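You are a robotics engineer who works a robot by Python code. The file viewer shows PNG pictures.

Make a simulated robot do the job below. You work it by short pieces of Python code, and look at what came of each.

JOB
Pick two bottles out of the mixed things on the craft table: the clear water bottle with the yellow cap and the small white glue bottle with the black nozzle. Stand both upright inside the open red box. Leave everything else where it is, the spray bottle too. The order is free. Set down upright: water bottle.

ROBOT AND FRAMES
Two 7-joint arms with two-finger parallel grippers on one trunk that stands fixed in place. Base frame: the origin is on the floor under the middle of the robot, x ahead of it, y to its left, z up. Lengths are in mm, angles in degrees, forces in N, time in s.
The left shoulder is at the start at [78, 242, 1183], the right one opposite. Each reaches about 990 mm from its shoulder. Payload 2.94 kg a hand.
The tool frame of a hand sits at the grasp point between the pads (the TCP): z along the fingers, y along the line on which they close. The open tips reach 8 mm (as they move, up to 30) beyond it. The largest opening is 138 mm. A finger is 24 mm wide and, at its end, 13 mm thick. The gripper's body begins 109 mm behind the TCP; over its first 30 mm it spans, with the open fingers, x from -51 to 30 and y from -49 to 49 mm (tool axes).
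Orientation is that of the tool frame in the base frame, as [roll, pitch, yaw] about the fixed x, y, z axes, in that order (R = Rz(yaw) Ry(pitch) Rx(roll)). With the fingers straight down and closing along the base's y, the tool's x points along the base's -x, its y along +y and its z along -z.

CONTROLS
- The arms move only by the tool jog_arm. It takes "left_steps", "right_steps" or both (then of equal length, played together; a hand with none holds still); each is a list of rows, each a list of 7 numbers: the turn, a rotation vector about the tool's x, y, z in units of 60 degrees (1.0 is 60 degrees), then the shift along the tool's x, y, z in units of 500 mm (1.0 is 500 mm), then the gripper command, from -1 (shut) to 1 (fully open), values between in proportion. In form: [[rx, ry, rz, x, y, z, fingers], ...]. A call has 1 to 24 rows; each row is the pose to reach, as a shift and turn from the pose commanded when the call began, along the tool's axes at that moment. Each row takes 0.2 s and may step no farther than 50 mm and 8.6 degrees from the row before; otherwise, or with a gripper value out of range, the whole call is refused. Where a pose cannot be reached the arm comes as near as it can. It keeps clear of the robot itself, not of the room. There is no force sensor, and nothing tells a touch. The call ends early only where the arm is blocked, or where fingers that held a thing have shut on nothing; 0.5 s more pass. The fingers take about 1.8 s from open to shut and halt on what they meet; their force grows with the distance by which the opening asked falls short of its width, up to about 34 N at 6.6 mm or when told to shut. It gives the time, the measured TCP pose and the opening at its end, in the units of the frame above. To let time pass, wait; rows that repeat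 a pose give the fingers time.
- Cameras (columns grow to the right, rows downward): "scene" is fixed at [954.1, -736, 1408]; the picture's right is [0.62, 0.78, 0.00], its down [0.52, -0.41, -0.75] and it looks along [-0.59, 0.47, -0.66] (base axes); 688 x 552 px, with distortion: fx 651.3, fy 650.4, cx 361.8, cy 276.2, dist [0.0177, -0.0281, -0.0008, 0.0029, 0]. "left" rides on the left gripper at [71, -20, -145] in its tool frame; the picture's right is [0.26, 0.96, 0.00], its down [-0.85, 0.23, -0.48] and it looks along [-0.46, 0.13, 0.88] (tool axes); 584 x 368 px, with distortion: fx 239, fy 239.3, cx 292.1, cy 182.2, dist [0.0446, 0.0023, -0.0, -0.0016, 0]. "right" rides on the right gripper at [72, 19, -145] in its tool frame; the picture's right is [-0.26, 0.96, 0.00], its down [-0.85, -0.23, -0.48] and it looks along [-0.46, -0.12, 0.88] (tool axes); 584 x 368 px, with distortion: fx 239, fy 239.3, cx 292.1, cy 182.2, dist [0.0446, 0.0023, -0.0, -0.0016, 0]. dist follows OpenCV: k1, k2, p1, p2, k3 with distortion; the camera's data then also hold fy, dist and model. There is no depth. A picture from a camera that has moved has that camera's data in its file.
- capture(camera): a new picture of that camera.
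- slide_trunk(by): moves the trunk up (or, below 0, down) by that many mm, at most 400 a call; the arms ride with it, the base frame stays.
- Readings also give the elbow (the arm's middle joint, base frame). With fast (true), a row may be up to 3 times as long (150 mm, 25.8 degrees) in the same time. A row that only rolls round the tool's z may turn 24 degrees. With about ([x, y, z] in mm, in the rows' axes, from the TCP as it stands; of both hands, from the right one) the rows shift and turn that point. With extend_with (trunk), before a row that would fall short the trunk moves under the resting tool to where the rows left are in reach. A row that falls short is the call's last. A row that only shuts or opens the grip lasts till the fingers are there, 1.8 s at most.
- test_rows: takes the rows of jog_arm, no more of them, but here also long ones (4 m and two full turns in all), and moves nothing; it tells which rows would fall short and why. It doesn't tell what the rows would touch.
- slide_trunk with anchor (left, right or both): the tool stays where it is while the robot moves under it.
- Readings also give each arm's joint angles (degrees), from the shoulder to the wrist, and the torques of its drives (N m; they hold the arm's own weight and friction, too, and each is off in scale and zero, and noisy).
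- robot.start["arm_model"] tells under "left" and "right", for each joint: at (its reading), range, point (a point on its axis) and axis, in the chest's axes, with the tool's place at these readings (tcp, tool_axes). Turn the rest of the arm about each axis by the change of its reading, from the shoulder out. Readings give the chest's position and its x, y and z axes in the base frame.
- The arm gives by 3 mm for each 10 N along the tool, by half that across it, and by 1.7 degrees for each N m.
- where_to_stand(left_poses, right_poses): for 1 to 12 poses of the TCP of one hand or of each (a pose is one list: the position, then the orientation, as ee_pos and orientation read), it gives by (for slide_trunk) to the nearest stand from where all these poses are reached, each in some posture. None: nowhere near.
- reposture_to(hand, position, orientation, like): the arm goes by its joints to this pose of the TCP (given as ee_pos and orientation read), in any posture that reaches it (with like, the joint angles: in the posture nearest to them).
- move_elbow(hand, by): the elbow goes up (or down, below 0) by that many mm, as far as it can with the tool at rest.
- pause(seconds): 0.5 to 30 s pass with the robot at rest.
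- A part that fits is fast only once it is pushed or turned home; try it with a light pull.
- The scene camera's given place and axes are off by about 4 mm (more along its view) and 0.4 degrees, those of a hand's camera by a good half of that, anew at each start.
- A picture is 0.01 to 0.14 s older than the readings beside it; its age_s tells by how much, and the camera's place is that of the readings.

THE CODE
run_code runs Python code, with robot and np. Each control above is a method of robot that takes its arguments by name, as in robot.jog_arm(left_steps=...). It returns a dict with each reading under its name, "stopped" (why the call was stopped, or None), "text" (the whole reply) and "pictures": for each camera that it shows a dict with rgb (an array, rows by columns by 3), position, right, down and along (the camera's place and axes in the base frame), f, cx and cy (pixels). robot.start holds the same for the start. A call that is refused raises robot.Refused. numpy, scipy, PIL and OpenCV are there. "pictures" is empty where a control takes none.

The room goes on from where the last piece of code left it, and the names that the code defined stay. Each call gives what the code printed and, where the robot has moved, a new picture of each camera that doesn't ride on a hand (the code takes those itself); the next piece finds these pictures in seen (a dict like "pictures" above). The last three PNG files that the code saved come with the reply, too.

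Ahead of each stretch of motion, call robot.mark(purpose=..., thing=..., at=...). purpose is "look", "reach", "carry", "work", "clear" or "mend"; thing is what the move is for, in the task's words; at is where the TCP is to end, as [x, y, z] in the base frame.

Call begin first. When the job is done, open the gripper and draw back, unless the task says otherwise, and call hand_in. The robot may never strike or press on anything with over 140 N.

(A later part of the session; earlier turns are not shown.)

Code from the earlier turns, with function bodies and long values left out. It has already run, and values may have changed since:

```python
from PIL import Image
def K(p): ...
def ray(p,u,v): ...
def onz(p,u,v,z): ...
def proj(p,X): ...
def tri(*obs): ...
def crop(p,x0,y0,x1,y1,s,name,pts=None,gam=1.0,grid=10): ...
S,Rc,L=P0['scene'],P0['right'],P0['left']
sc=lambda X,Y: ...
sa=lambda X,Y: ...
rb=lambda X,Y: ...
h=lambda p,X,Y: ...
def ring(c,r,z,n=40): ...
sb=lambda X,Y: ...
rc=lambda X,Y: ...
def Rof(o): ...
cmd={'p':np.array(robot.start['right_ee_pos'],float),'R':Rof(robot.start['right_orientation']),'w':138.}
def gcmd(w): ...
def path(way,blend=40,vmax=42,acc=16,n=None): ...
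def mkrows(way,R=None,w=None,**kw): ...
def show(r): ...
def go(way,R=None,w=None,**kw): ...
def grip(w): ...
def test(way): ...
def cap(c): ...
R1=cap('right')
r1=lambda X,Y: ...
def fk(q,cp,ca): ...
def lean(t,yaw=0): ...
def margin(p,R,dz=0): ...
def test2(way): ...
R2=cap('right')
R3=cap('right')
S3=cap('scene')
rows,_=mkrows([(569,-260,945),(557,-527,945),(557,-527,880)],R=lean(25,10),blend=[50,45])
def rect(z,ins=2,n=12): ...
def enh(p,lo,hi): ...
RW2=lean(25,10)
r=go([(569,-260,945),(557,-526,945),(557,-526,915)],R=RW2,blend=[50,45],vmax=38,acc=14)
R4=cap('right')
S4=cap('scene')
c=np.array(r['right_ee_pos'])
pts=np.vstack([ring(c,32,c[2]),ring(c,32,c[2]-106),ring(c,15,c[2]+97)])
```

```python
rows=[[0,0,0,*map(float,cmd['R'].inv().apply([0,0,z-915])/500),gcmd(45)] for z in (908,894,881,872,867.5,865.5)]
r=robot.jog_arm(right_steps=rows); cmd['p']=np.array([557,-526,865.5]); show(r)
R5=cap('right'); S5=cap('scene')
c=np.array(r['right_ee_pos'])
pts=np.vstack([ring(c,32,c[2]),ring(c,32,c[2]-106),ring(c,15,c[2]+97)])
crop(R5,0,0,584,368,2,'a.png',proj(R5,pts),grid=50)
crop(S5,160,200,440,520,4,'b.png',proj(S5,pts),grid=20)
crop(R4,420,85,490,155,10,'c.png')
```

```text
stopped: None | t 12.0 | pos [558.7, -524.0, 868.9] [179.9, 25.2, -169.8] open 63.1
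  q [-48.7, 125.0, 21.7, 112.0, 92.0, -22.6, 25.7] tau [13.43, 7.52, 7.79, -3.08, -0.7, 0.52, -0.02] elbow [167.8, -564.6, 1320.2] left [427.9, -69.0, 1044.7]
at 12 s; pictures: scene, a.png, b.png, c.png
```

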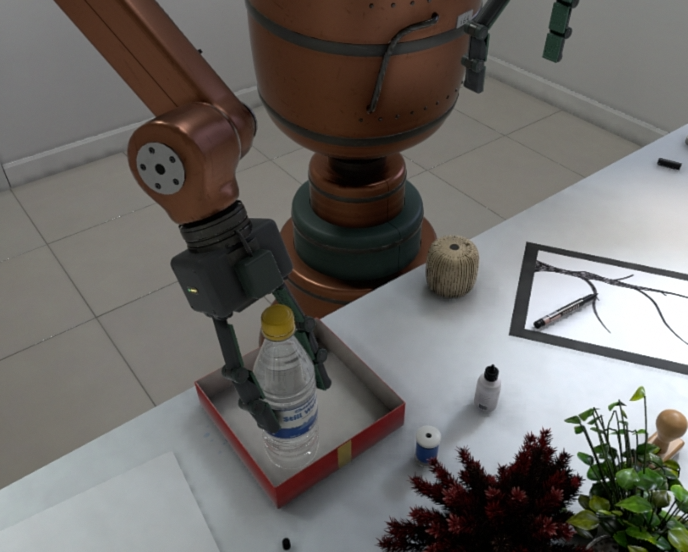

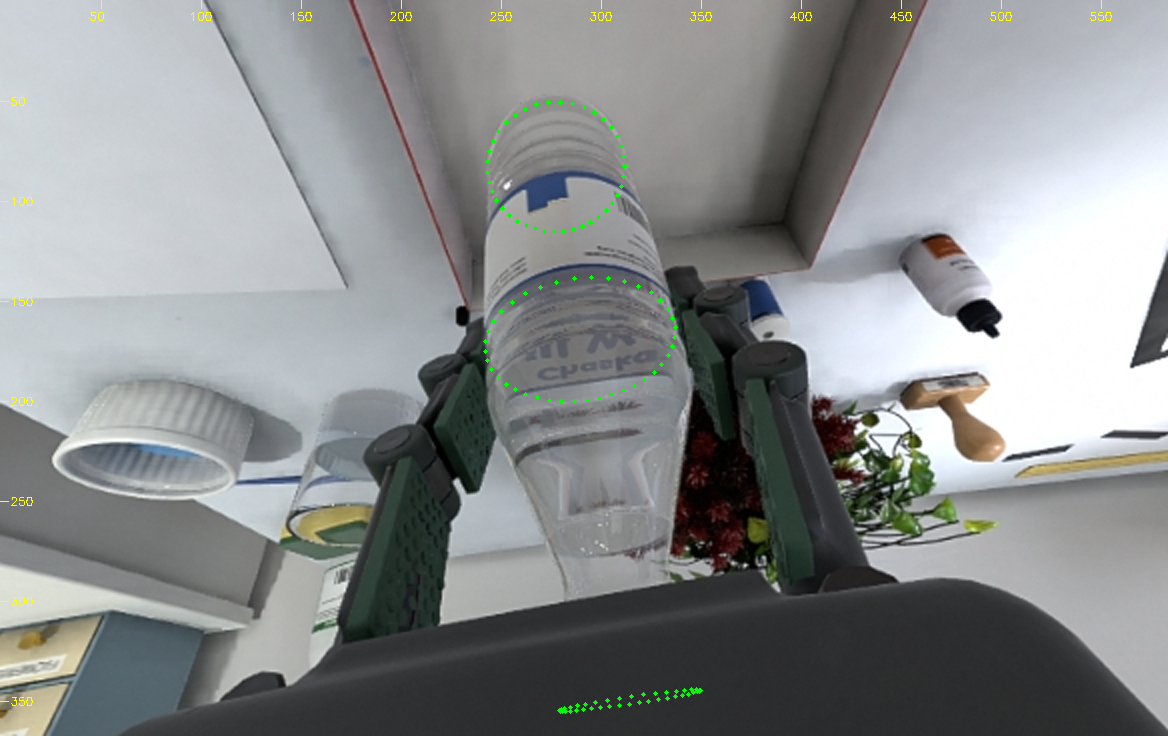

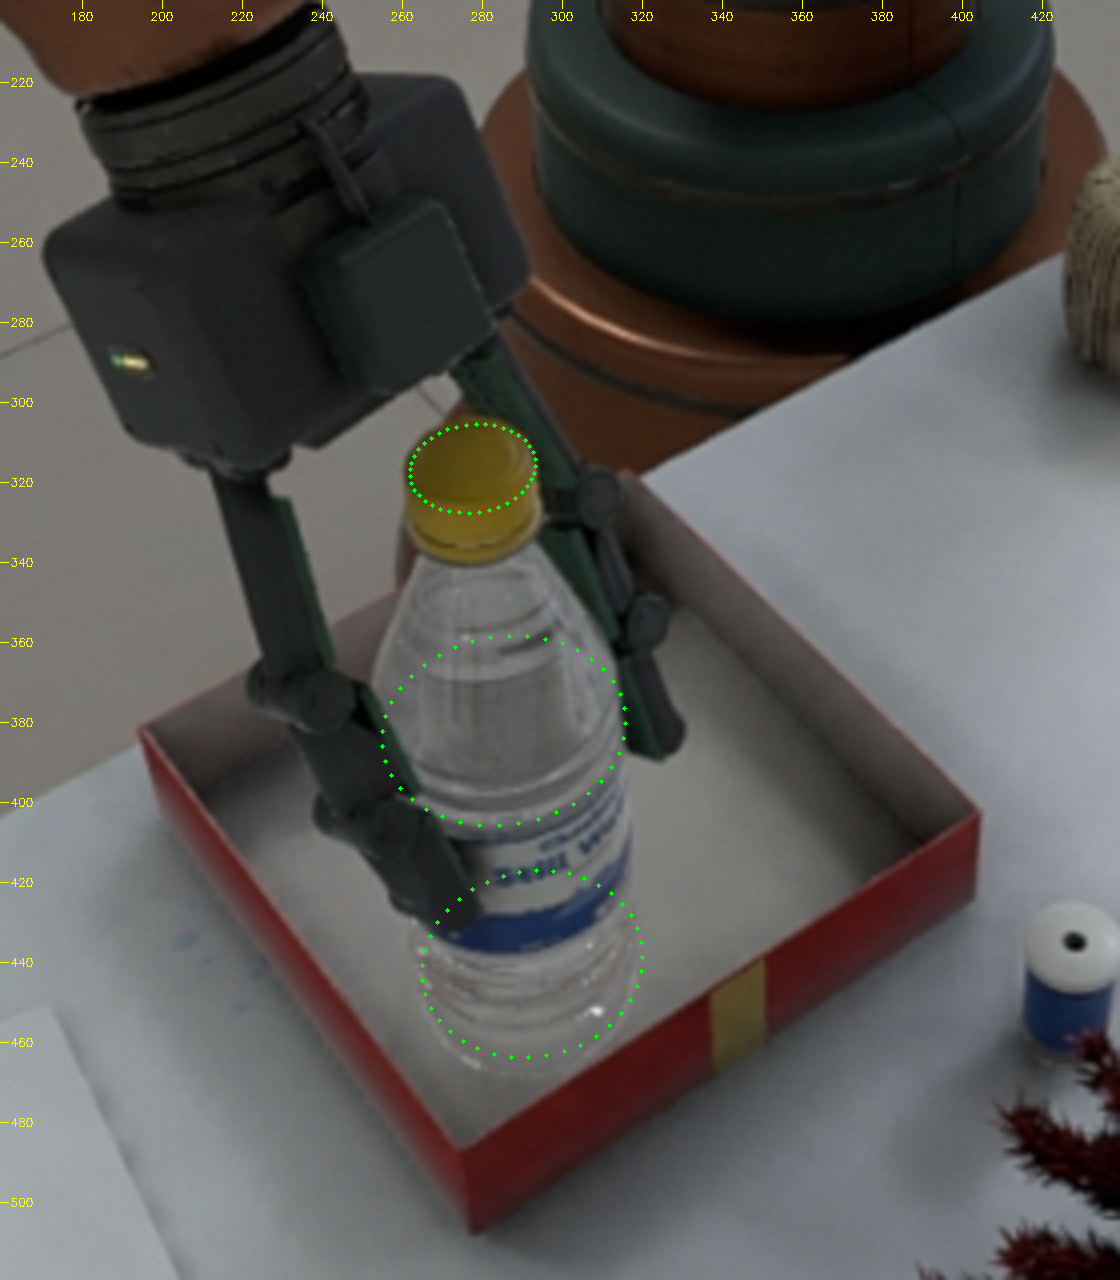

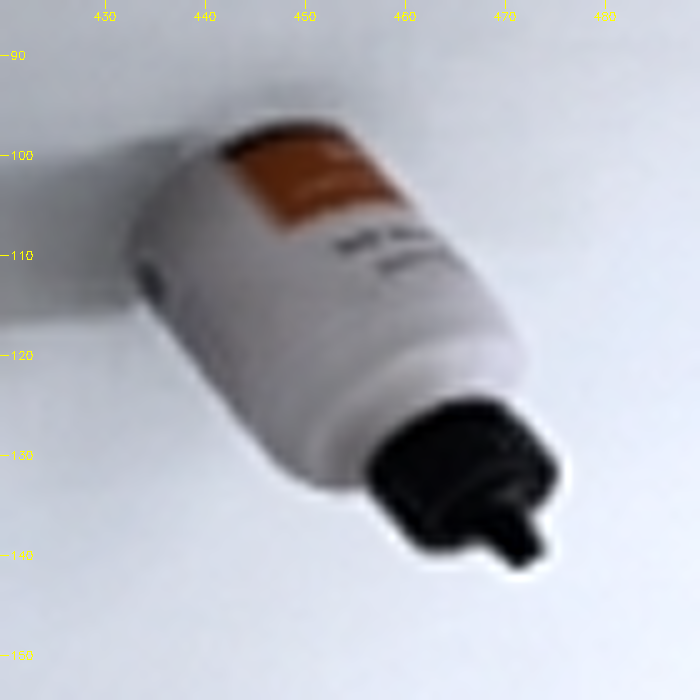

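```python
r4=lambda X,Y:(R4,420+X/10-.5,85+Y/10-.5)
print(tri(r4(527,555),sa(464,826),rb(1251,812),h(R5,993,333),r1(493,632)))
print(tri(r4(527,555),sa(464,826)))
G=(651,-298.5)
pts=np.vstack([ring(G,rr,z,24) for rr,z in [(14.5,750),(14.5,790),(8,809)]]+[[[*G,819]]])
ims=[]
for p in (S,R4,R5,R3,R1):
    u,v=proj(p,[[*G,785]])[0].astype(int); crop(p,u-35,v-35,u+35,v+35,6,'t.png',proj(p,pts)); ims.append(np.array(Image.open('t.png')))
import os; os.remove('t.png')
Image.fromarray(np.vstack([np.hstack(ims[:3]),np.hstack(ims[3:]+[ims[0]*0])])).save('a.png')
RG=lean(25,15)
for way in ([(500,-536,960),(520,-400,950),(625,-305,850),(650,-298,786)],[(490,-538,1010),(600,-312,950),(650,-298,786)],[(470,-540,1000),(600,-312,920),(650,-298,786)]):
    rows,_=mkrows(way,R=RG,w=90); print(len(rows),robot.test_rows(right_steps=rows)['text'])
o=list(map(float,RG.as_euler('xyz',degrees=True)))
print(robot.where_to_stand(right_poses=[[650,-298,786]+o,[485,-455,790]+o])['text'])
```

```text
(array([ 651. , -297.6,  819.3]), [1.4, 2.1, 2.6, 0.7, 3.6])
(array([ 652. , -297.2,  818.8]), [1.5, 1.5])
14 right hand would fall short: row 12, 13, 14 (row 12: joint 1, 2 at its end (1 is at the shoulder); short by 30.0 mm and 0.0 degrees; another posture of the arm reaches the last pose; with extend_with the robot looks for a place from which the rows are in reach)
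16 right hand would fall short: row 14, 15, 16 (row 14: joint 1, 2 at its end (1 is at the shoulder); short by 33.0 mm and 0.0 degrees; another posture of the arm reaches the last pose; with extend_with the robot looks for a place from which the rows are in reach)
16 right hand would fall short: row 14, 15, 16 (row 14: joint 1, 2 at its end (1 is at the shoulder); short by 30.0 mm and 0.0 degrees; another posture of the arm reaches the last pose; with extend_with the robot looks for a place from which the rows are in reach)
by: 0.0
at 12 s; pictures: scene, a.png
```

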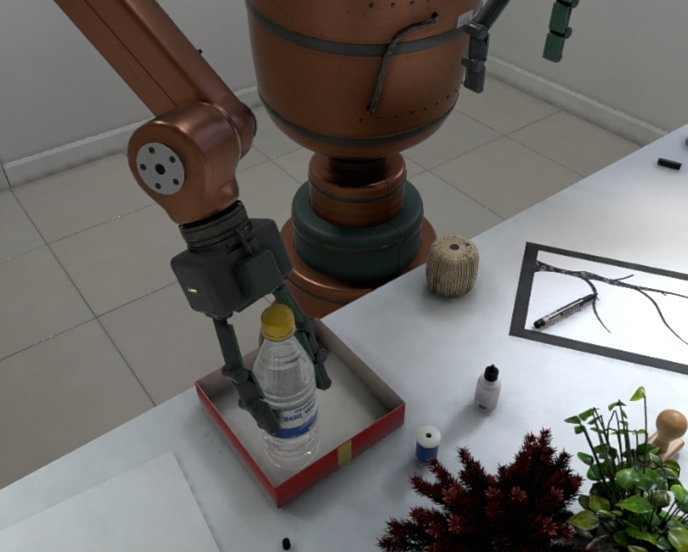

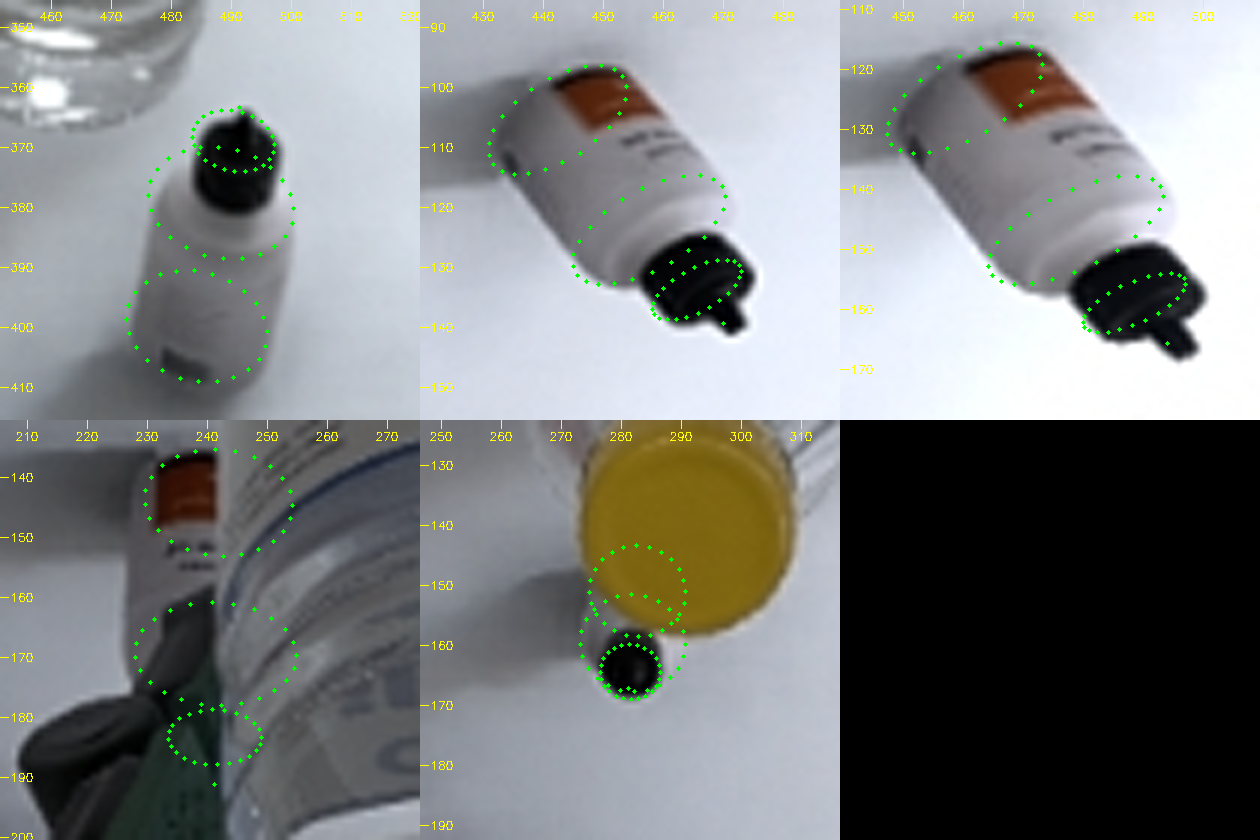

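```python
def handpts(w):
    P_=[]
    for s in(-1,1):
        for z in np.linspace(-50,29,12):
            for x in(-14,0,14):
                for y in(w/2,w/2+(14 if z>10 else 23)): P_.append([x,s*y,z])
        for t in np.linspace(0,1,8):
            for x in(-14,14):
                for dy in(0,23): P_.append([x,s*((1-t)*w/2+t*15+dy),-50-59*t])
    for x in np.linspace(-51,30,8):
        for y in np.linspace(-49,49,8):
            for z in(-109,-130,-160,-190): P_.append([x,y,z])
    return np.array(P_)
def clear(p,R,w,c=(558.5,-525)):
    X=R.apply(handpts(w))+p; rr=np.linalg.norm(X[:,:2]-c,axis=1)
    zs=np.linspace(751,966,80); pr=np.interp(zs,[751,890,915,942,966],[33,33,28,17,17])
    return np.sqrt(np.maximum(rr[:,None]-pr,0)**2+(X[:,2:3]-zs)**2).min()
robot.mark(purpose='clear',thing='clear water bottle with the yellow cap',at=[490,-538,1005])
r=grip(96)
way=[(486,-539,1008),(622,-306,1000)]
ps,f=path(way,blend=55)
for p in ps: print(p.round(0),round(clear(p,RW2,96),1))
R6=cap('right'); crop(R6,0,0,584,368,2,'a.png',grid=50)
```

```text
stopped: None | t 13.0 | pos [557.5, -524.7, 866.1] [179.9, 25.1, -170.4] open 95.6
  q [-49.0, 125.3, 21.4, 112.1, 90.7, -22.0, 27.4] tau [13.54, 6.55, 8.38, -4.04, -0.81, 0.58, -0.09] elbow [169.0, -565.9, 1322.8] left [428.1, -68.8, 1044.7]
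[ 553. -527.  874.] 14.3
[ 542. -529.  897.] 14.2
[ 523. -532.  933.] 19.5
[ 505. -535.  970.] 38.9
[ 502. -515. 1003.] 28.9
[ 521. -479. 1006.] 13.7
[ 542. -443. 1005.] 8.0
[ 563. -407. 1003.] 38.7
[ 584. -371. 1002.] 73.5
[ 604. -336. 1001.] 112.3
[ 617. -314. 1000.] 136.4
[ 622. -306. 1000.] 145.5
at 13 s; pictures: scene, a.png
```

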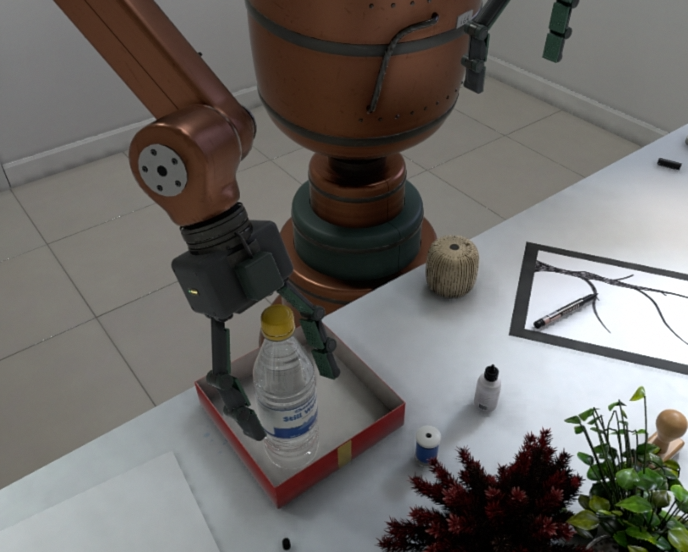

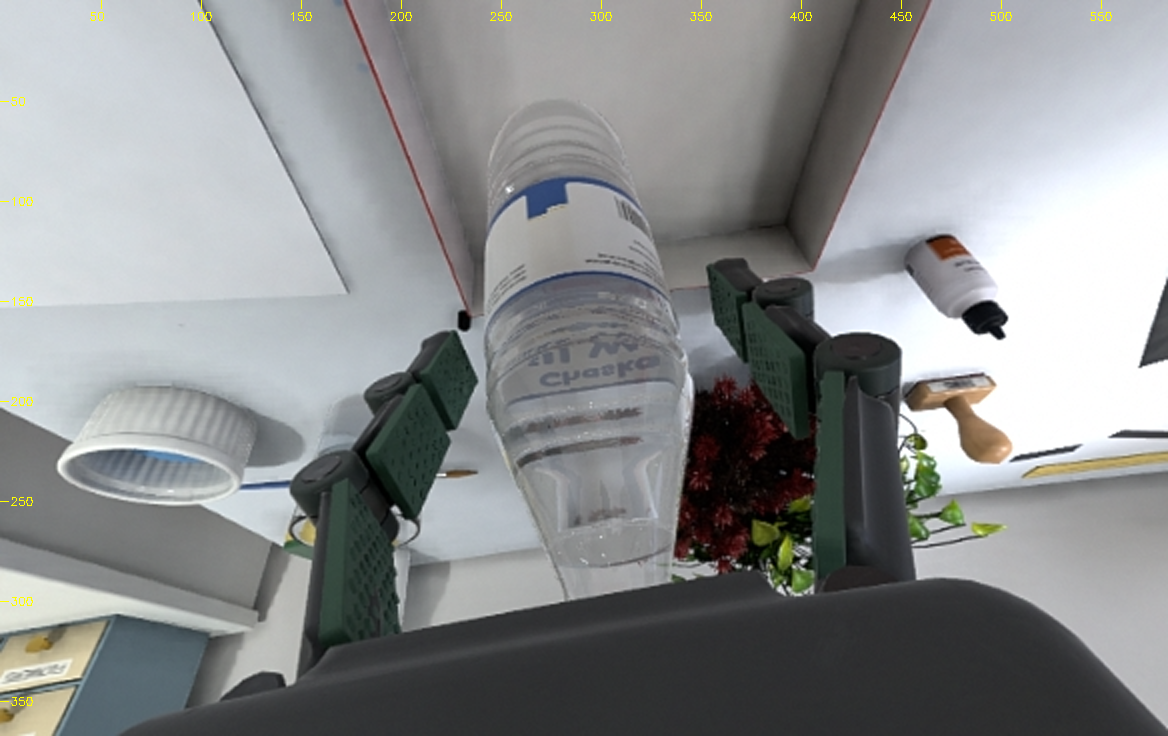

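```python
RG=lean(25,20)
way=[(475,-540,985),(505,-425,1015),(622,-309,1005)]
ps,f=path(way,blend=[50,55])
cl=[round(clear(p,lean(25,10+10*fi),96),1) for p,fi in zip(ps,f)]; print(cl)
rows,new=mkrows(way,R=RG,w=58,blend=[50,55])
for k in range(5): rows[k][6]=gcmd(96)
t=robot.test_rows(right_steps=rows)['text']; print(t)
if min(cl[3:])>22 and 'every row' in t:
    robot.mark(purpose='reach',thing='small white glue bottle with the black nozzle',at=[650,-299,786])
    r=robot.jog_arm(right_steps=rows); cmd.update(new); show(r)
    R7=cap('right'); crop(R7,0,0,584,368,2,'a.png',proj(R7,[[652,-298.5,819]]),grid=50)
```

```text
[np.float64(14.3), np.float64(14.7), np.float64(19.4), np.float64(36.0), np.float64(35.4), np.float64(19.9), np.float64(24.0), np.float64(40.3), np.float64(61.4), np.float64(88.2), np.float64(120.9), np.float64(141.6), np.float64(149.5)]
every row is in reach
at 13 s; pictures: scene
```

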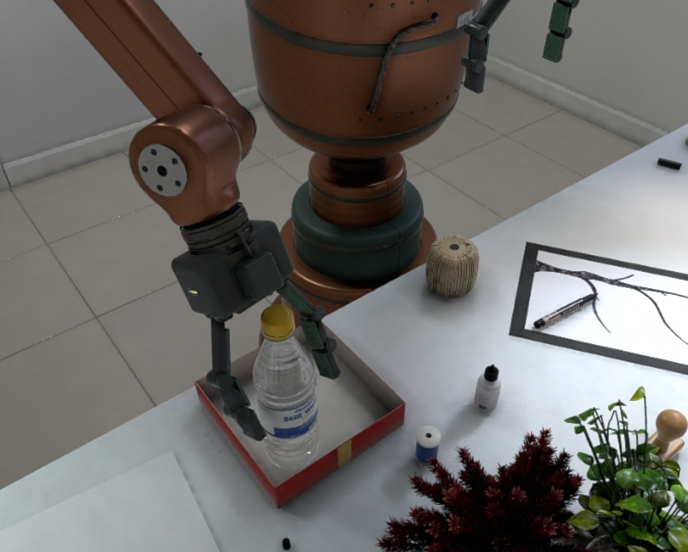

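```python
way=[(470,-541,998),(503,-425,1020),(622,-309,1005)]
ps,f=path(way,blend=[50,55])
cl=[float(round(clear(p,lean(25,10+10*fi),96),1)) for p,fi in zip(ps,f)]; print(cl)
rows,new=mkrows(way,R=RG,w=58,blend=[50,55])
for k in range(5): rows[k][6]=gcmd(96)
t=robot.test_rows(right_steps=rows)['text']; print(t)
if min(cl[3:])>22 and 'every row' in t:
    robot.mark(purpose='reach',thing='small white glue bottle with the black nozzle',at=[650,-299,786])
    r=robot.jog_arm(right_steps=rows); cmd.update(new); show(r)
    R7=cap('right'); crop(R7,0,0,584,368,2,'a.png',proj(R7,[[652,-298.5,819]]),grid=50)
    rows,_=mkrows([(622,-309,860),(650,-299,786)]); print(robot.test_rows(right_steps=rows)['text'])
```

```text
[14.3, 14.7, 20.1, 38.7, 43.3, 30.0, 29.5, 41.3, 62.0, 87.5, 120.4, 141.5, 149.5]
every row is in reach
stopped: None | t 16.9 | pos [622.5, -307.8, 1006.6] [-179.9, 24.7, -160.2] open 57.3
  q [-42.3, 139.9, 42.8, 115.6, 103.3, -38.4, 33.6] tau [17.89, 2.72, 8.62, -5.19, -1.32, 0.7, 0.0] elbow [224.9, -494.8, 1385.9] left [428.1, -68.6, 1044.7]
right hand would fall short: row 6, 7, 8 (row 6: joint 1, 2 at its end (1 is at the shoulder); short by 31.0 mm and 0.0 degrees; another posture of the arm reaches the last pose; with extend_with the robot looks for a place from which the rows are in reach)
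at 17 s; pictures: scene, a.png
```

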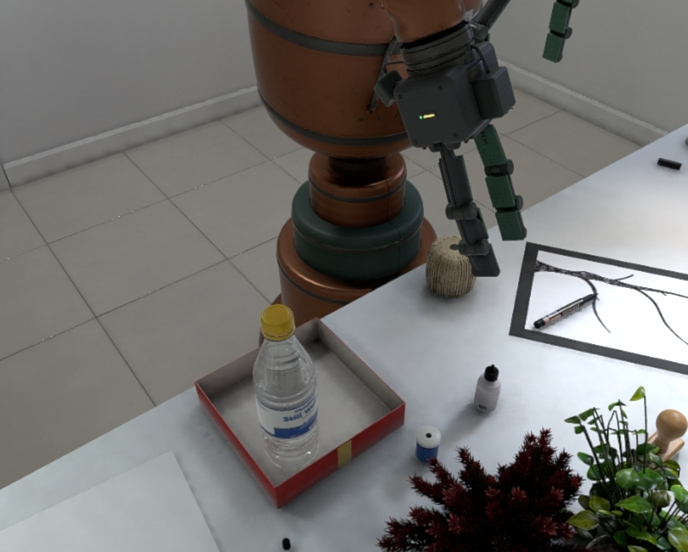

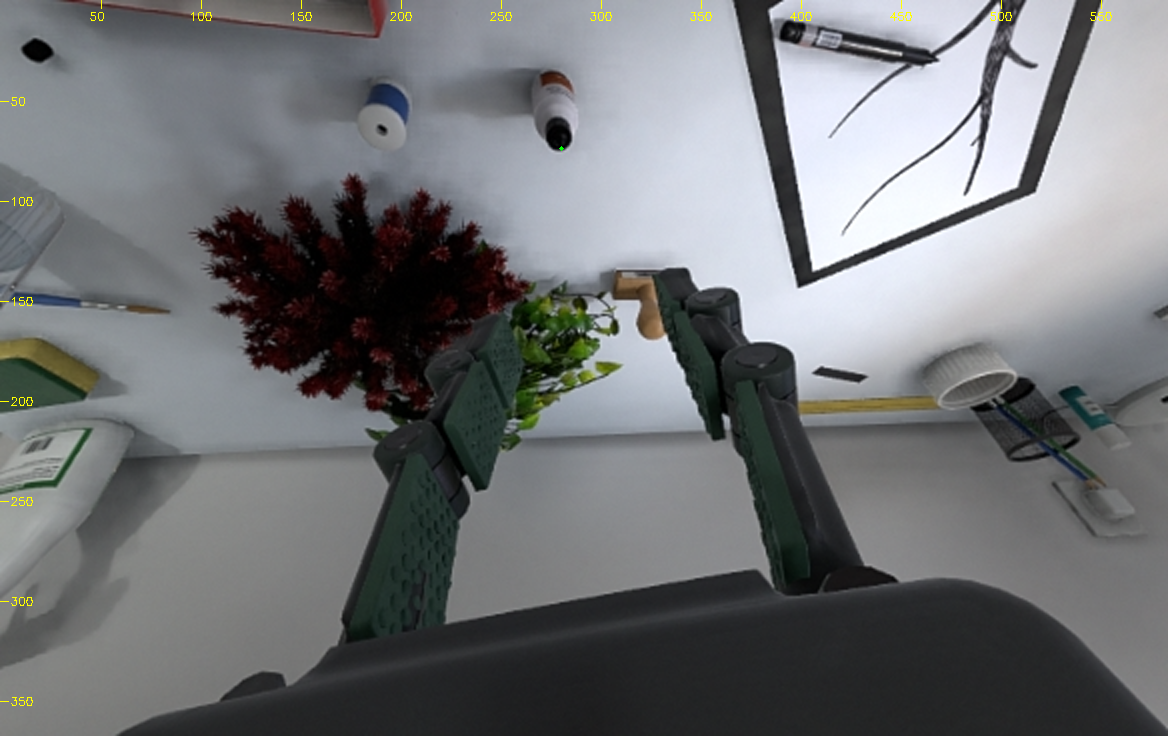

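```python
robot.mark(purpose='reach',thing='small white glue bottle with the black nozzle',at=[650,-299,786])
r=robot.slide_trunk(by=-145); show(r); print(r['chest position'],r['chest axes'],r['left_orientation'])
cmd['p']=cmd['p']+[0,0,-145]; print(cmd['p'])
R8=cap('right'); S8=cap('scene')
G=(651.5,-299)
pts=np.vstack([ring(G,rr,z,24) for rr,z in [(14.5,750),(14.5,790),(8,809)]]+[[[*G,819]]])
crop(R8,0,0,584,368,2,'a.png',grid=50)
crop(R8,220,80,350,190,8,'b.png',proj(R8,pts))
test2([((648,-300,786),RG),((648,-300,850),RG),((560,-375,860),RG),((482,-452,850),lean(25,0)),((482,-452,790),lean(25,0)),((440,-440,950),lean(25,0))])
```

```text
stopped: None | t 19.4 | pos [623.4, -309.3, 861.3] [-179.9, 24.8, -160.2] open 57.3
  q [-20.4, 134.1, 29.6, 126.2, 98.6, -38.3, 39.3] tau [14.43, 7.65, 8.48, -5.47, -1.14, 0.61, -0.09] elbow [239.3, -511.1, 1238.6] left [427.1, -69.5, 900.3]
[83.3, -0.5, 1017.1] [[0.9734, 0.0001, -0.2289], [0.0, 1.0, 0.0004], [0.2289, -0.0004, 0.9734]] [179.9, 0.3, -179.9]
[ 622. -309.  860.]
right hand would fall short: row 6 (row 6: joint 1, 4 at its end (1 is at the shoulder); short by 115.0 mm and 0.0 degrees; another posture of the arm reaches the last pose; with extend_with the robot looks for a place from which the rows are in reach)
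at 19 s; pictures: scene, a.png, b.png
```

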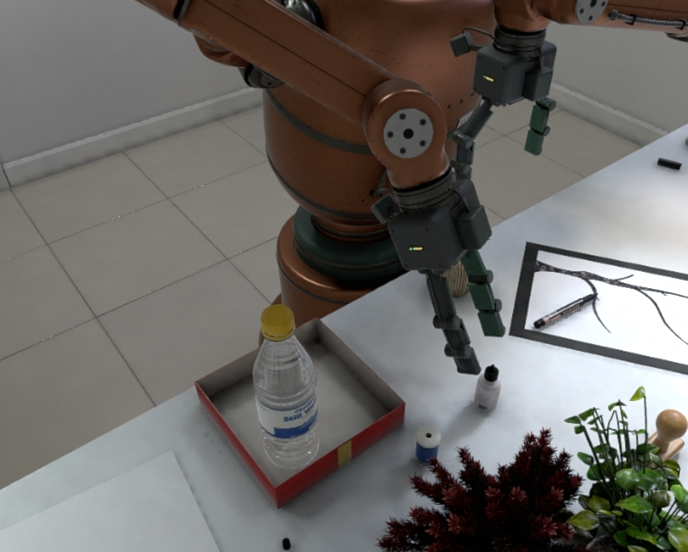

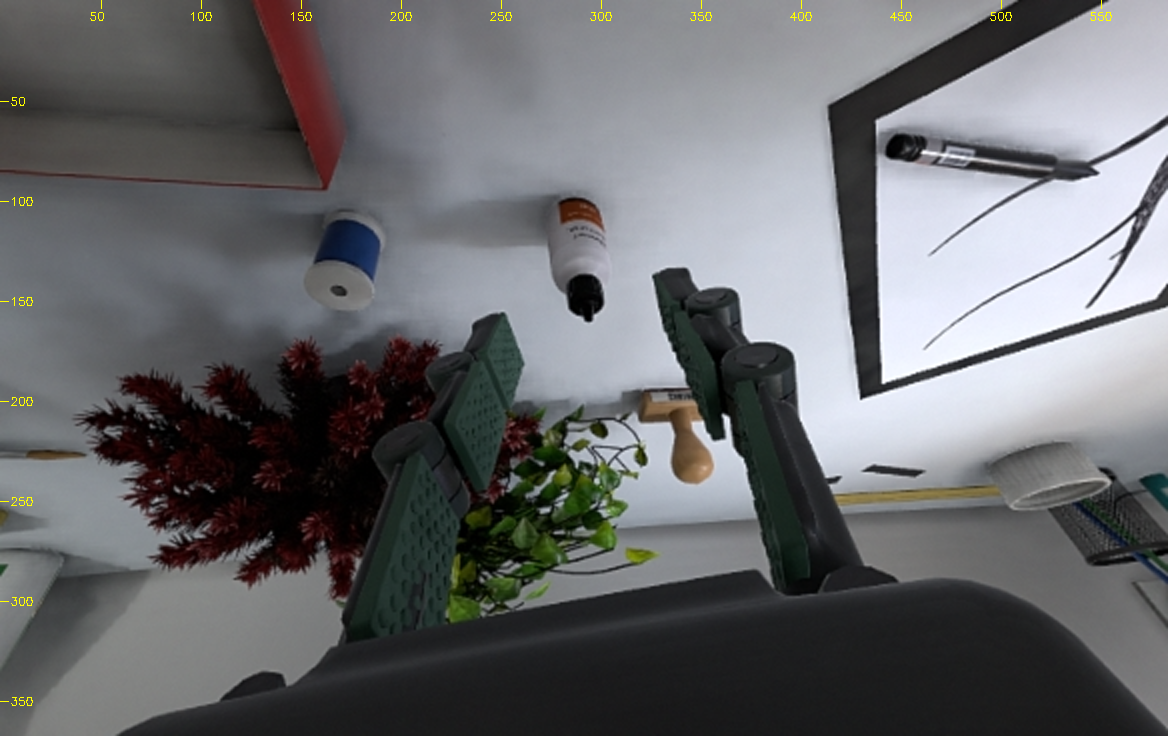

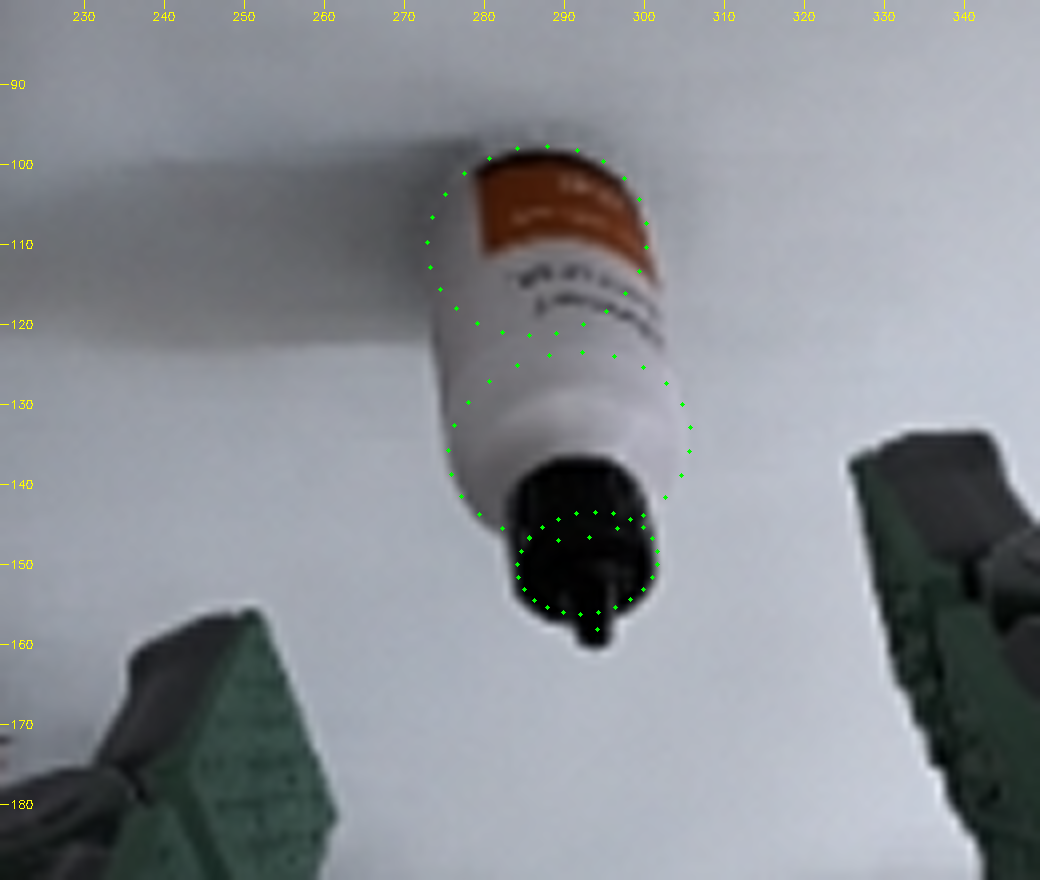

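```python
G=np.array([652,-299.3,779.])
for t,y0,y1,pl in [(10,10,-15,(488,-456)),(15,10,-15,(488,-456)),(15,15,0,(485,-457)),(10,10,-30,(488,-454))]:
    Ra,Rb=lean(t,y0),lean(t,y1)
    a=G-Ra.apply([0,0,13]); b=np.array([*pl,783])-Rb.apply([0,0,13])
    X=Rb.apply(handpts(50))+b; X=X[X[:,2]<795]
    print(t,y0,y1,a.round(1),b.round(1),'bottle',[round(float(clear(b+[0,0,dz],Rb,50))) for dz in (0,40,80,150)],'walls',round(X[:,0].min()-433),round(-401-X[:,1].max()))
    test2([(a,Ra),(a+[0,0,70],Ra),((520,-370,865),Rb),(b+[0,0,65],Rb),(b,Rb),(b+[0,0,70],Rb)])
```

```text
10 10 -15 [ 649.8 -299.7  791.8] [ 485.8 -455.4  795.8] bottle [28, 37, 37, 42] walls 27 4
every row is in reach
15 10 -15 [ 648.7 -299.9  791.6] [ 484.8 -455.1  795.6] bottle [36, 36, 36, 41] walls 26 4
every row is in reach
15 15 0 [ 648.8 -300.2  791.6] [ 481.6 -457.   795.6] bottle [30, 30, 30, 35] walls 35 8
every row is in reach
10 10 -30 [ 649.8 -299.7  791.8] [ 486.  -452.9  795.8] bottle [38, 47, 47, 52] walls 17 3
every row is in reach
at 19 s; pictures: scene
```

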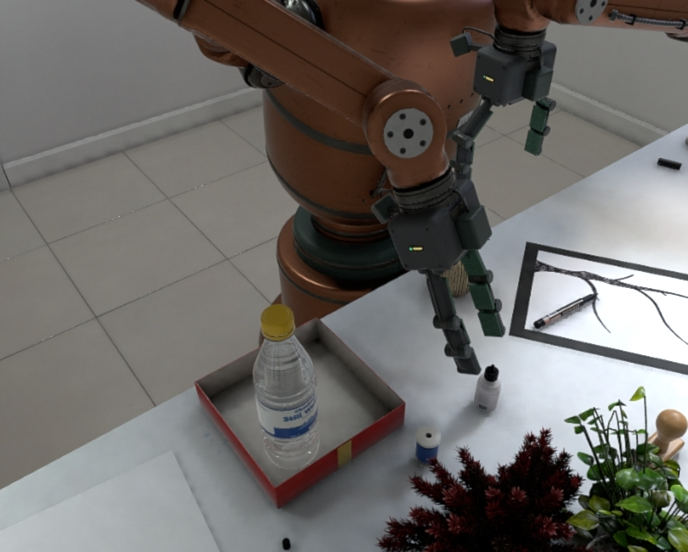

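```python
Ra=lean(15,10); a=G-Ra.apply([0,0,13])
robot.mark(purpose='reach',thing='small white glue bottle with the black nozzle',at=[float(round(v)) for v in a])
r=go([a],R=Ra,vmax=24,acc=11)
err=np.linalg.norm(np.array(r['right_ee_pos'])-a); print(err)
if r['stopped'] is None and err<3.5:
    r=grip(15)
R9=cap('right'); S9=cap('scene')
crop(R9,0,0,584,368,2,'a.png',proj(R9,pts),grid=50)
crop(S9,400,280,560,460,6,'b.png',proj(S9,pts))
```

```text
stopped: None | t 21.2 | pos [649.6, -300.4, 791.5] [-179.9, 15.2, -170.1] open 57.3
  q [-43.5, 142.9, 46.2, 114.8, 99.7, -44.6, 48.3] tau [17.98, 1.23, 8.18, -4.45, -1.26, 0.39, 0.01] elbow [314.7, -475.7, 1211.8] left [426.7, -69.1, 900.1]
1.0506068189042987
stopped: None | t 22.4 | pos [649.4, -300.1, 791.8] [-179.9, 15.2, -170.1] open 28.5
  q [-43.4, 142.9, 46.2, 114.9, 99.8, -44.5, 48.3] tau [18.05, 1.16, 8.34, -4.44, -1.12, 0.3, -0.06] elbow [314.7, -475.7, 1211.8] left [426.7, -69.1, 900.1]
at 22 s; pictures: scene, a.png, b.png
```

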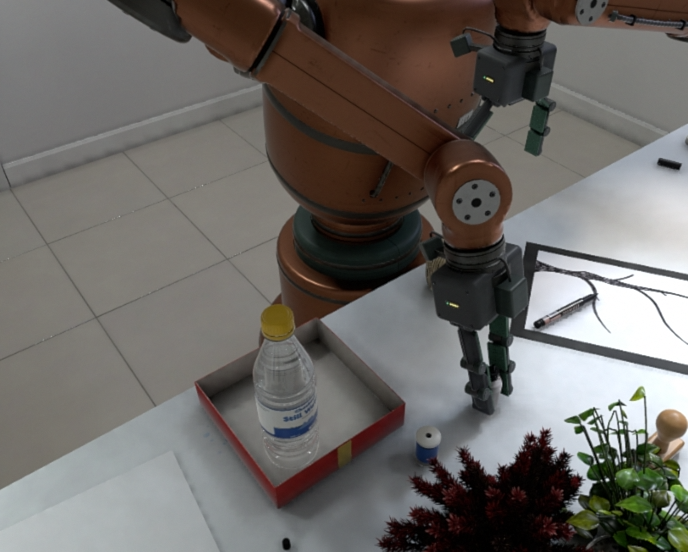

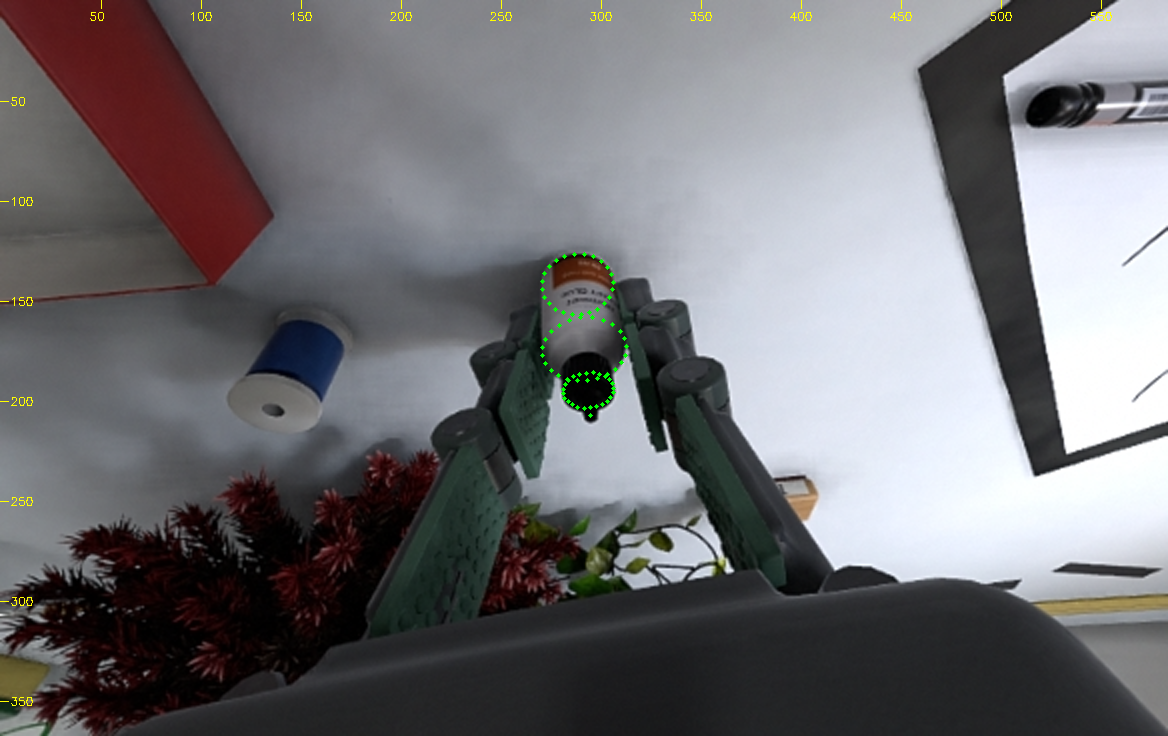

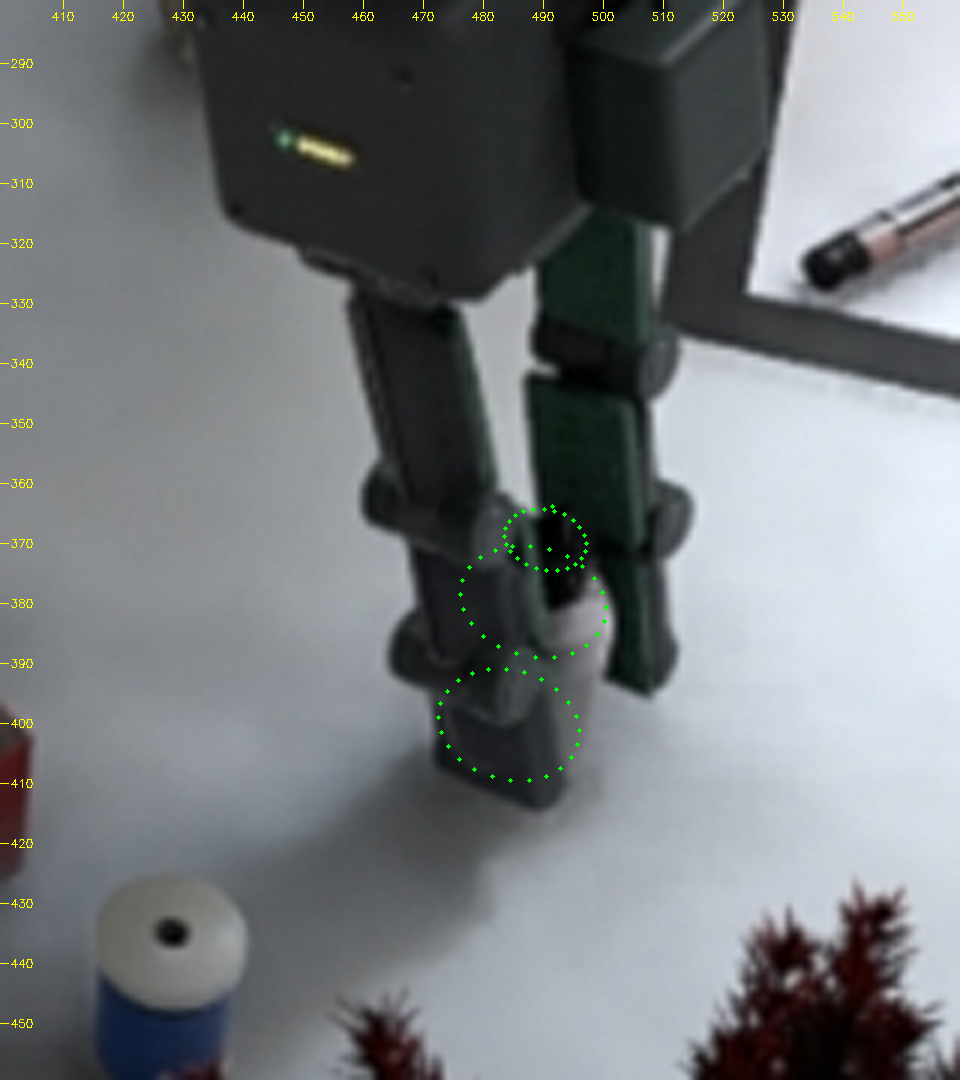

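```python
Rb=lean(15,-12); b=np.array([481,-465,795.5])
way=[(a[0]-5,a[1]-2,868),(495,-395,868),(b[0],b[1],864),b+[0,0,7]]
kw=dict(blend=[50,45,32],vmax=34,acc=12)
ps,f=path(way,**kw)
cl=[float(round(clear(p,lean(15,10-22*fi),29),1)) for p,fi in zip(ps,f)]
for p,c_ in zip(ps,cl): print(p.round(0),c_)
rows,new=mkrows(way,R=Rb,**kw)
for dz in (2.5,0): rows.append(rows[-1][:3]+list(map(float,cmd['R'].inv().apply(b+[0,0,dz]-cmd['p'])/500))+[rows[-1][6]])
new['p']=b
t=robot.test_rows(right_steps=rows)['text']; print(len(rows),t,clear(b,Rb,48))
if min(cl)>25 and 'every row' in t:
    robot.mark(purpose='carry',thing='small white glue bottle with the black nozzle',at=list(map(float,b)))
    r=robot.jog_arm(right_steps=rows); cmd.update(new); show(r)
    R10=cap('right'); S10=cap('scene')
    g=np.array(r['right_ee_pos'])+Rb.apply([0,0,13])
    pts=np.vstack([ring(g,rr,z+4,24) for rr,z in [(14.5,750),(14.5,790),(8,809)]])
    crop(R10,0,0,584,368,2,'a.png',proj(R10,pts),grid=50)
    crop(S10,220,240,420,440,5,'b.png',proj(S10,pts))
```

```text
[ 648. -300.  799.] 139.3
[ 647. -301.  818.] 141.4
[ 640. -305.  847.] 143.0
[ 616. -319.  866.] 134.1
[ 588. -337.  868.] 117.2
[ 559. -355.  868.] 99.6
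[ 530. -373.  868.] 81.9
[ 505. -395.  868.] 67.1
[ 489. -425.  866.] 51.3
[ 483. -456.  858.] 37.1
[ 481. -465.  829.] 35.1
[ 481. -465.  810.] 35.5
[ 481. -465.  802.] 35.7
15 every row is in reach 34.424261048133694
stopped: None | t 25.8 | pos [482.3, -464.6, 797.1] [-179.8, 15.3, 168.3] open 28.5
  q [-32.9, 97.4, 42.2, 137.5, 81.5, -72.7, 58.5] tau [6.52, 10.23, 9.77, -0.97, -1.58, 0.37, 0.0] elbow [101.6, -619.1, 1085.7] left [426.6, -69.3, 900.1]
at 26 s; pictures: scene, a.png, b.png
```

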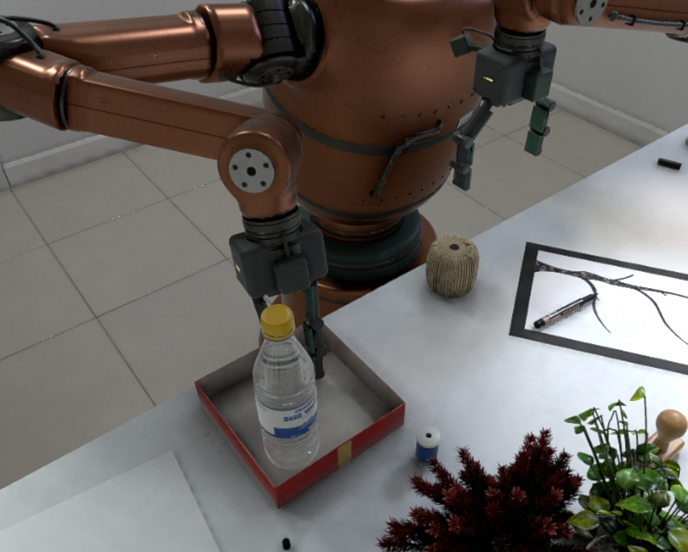

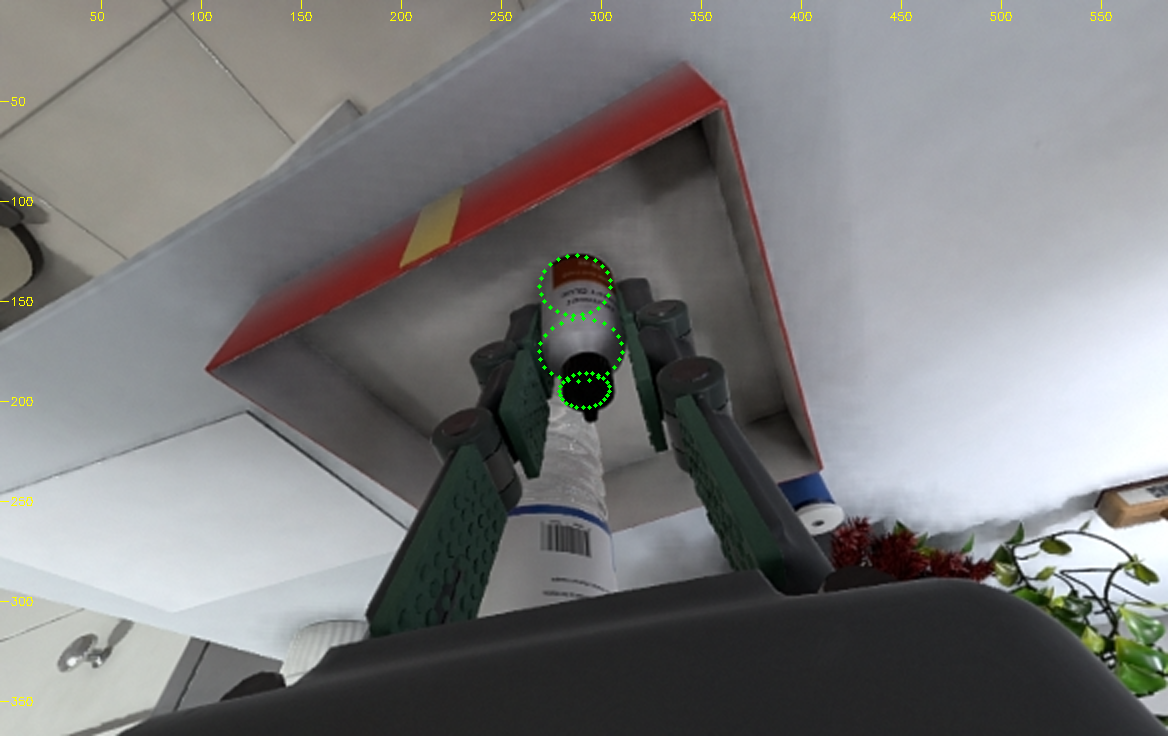

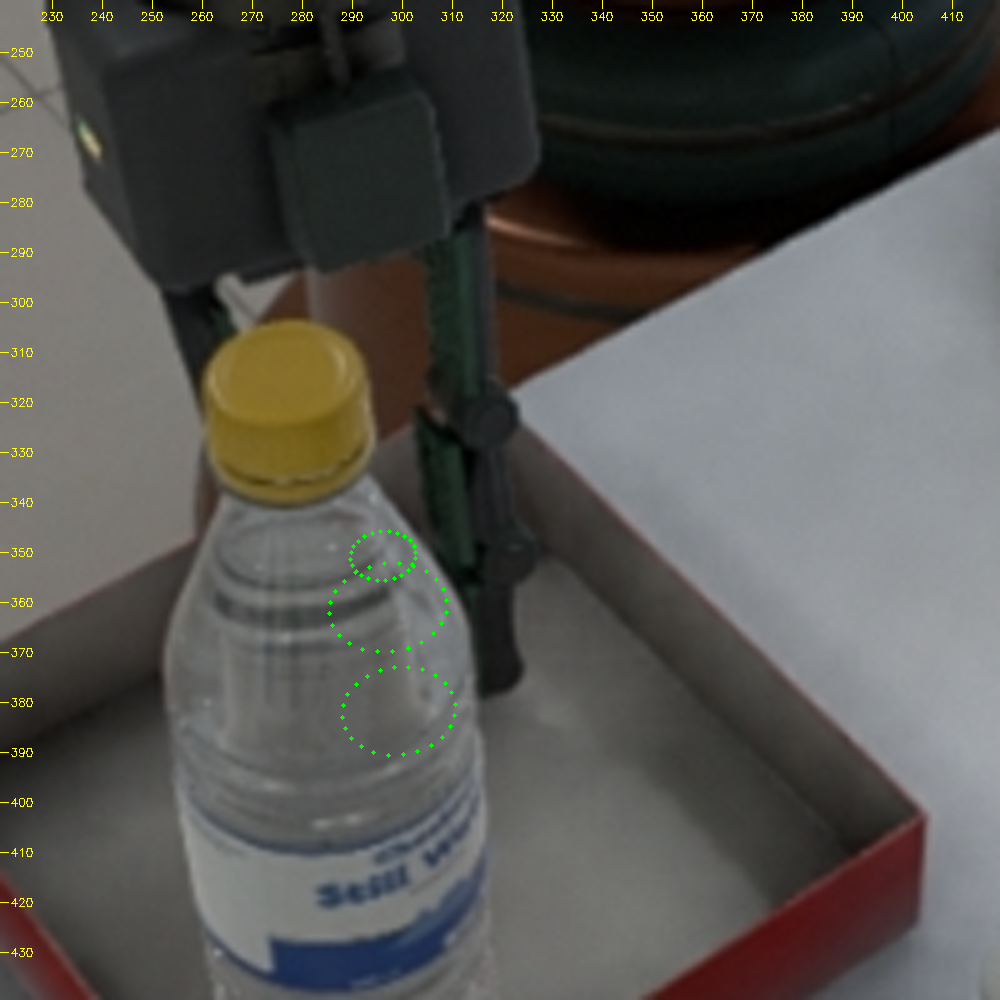

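```python
robot.mark(purpose='clear',thing='small white glue bottle with the black nozzle',at=[478,-440,960])
r=grip(50)
R11=cap('right'); crop(R11,0,0,584,368,2,'a.png',proj(R11,pts),grid=50)
for way,Rr in (([(476,-463,880),(478,-425,960)],lean(0,-12)),([(476,-463,880),(485,-405,1000)],lean(0,-12))):
    ps,f=path(way,blend=30)
    print([float(round(clear(p,lean(15-15*fi,-12),50),1)) for p,fi in zip(ps,f)])
    rows,new=mkrows(way,R=Rr,blend=30); print(robot.test_rows(right_steps=rows)['text'])
print([float(round(clear(cmd['p']+[0,0,dz],Rb,50),1)) for dz in range(0,260,25)])
```

```text
stopped: None | t 26.6 | pos [482.3, -464.6, 796.9] [-179.8, 15.3, 168.3] open 49.8
  q [-32.8, 97.3, 42.2, 137.5, 81.5, -72.7, 58.5] tau [6.02, 10.8, 9.44, -1.5, -1.53, 0.37, -0.09] elbow [104.2, -617.2, 1081.7] left [426.7, -69.2, 900.0]
[35.2, 37.5, 41.3, 46.3, 55.7, 65.4, 69.2]
every row is in reach
[35.2, 37.3, 40.9, 45.1, 54.8, 72.1, 81.8, 86.1]
every row is in reach
[34.4, 34.4, 34.4, 34.3, 34.3, 34.9, 39.8, 48.2, 50.6, 58.7, 74.6]
at 27 s; pictures: scene, a.png
```

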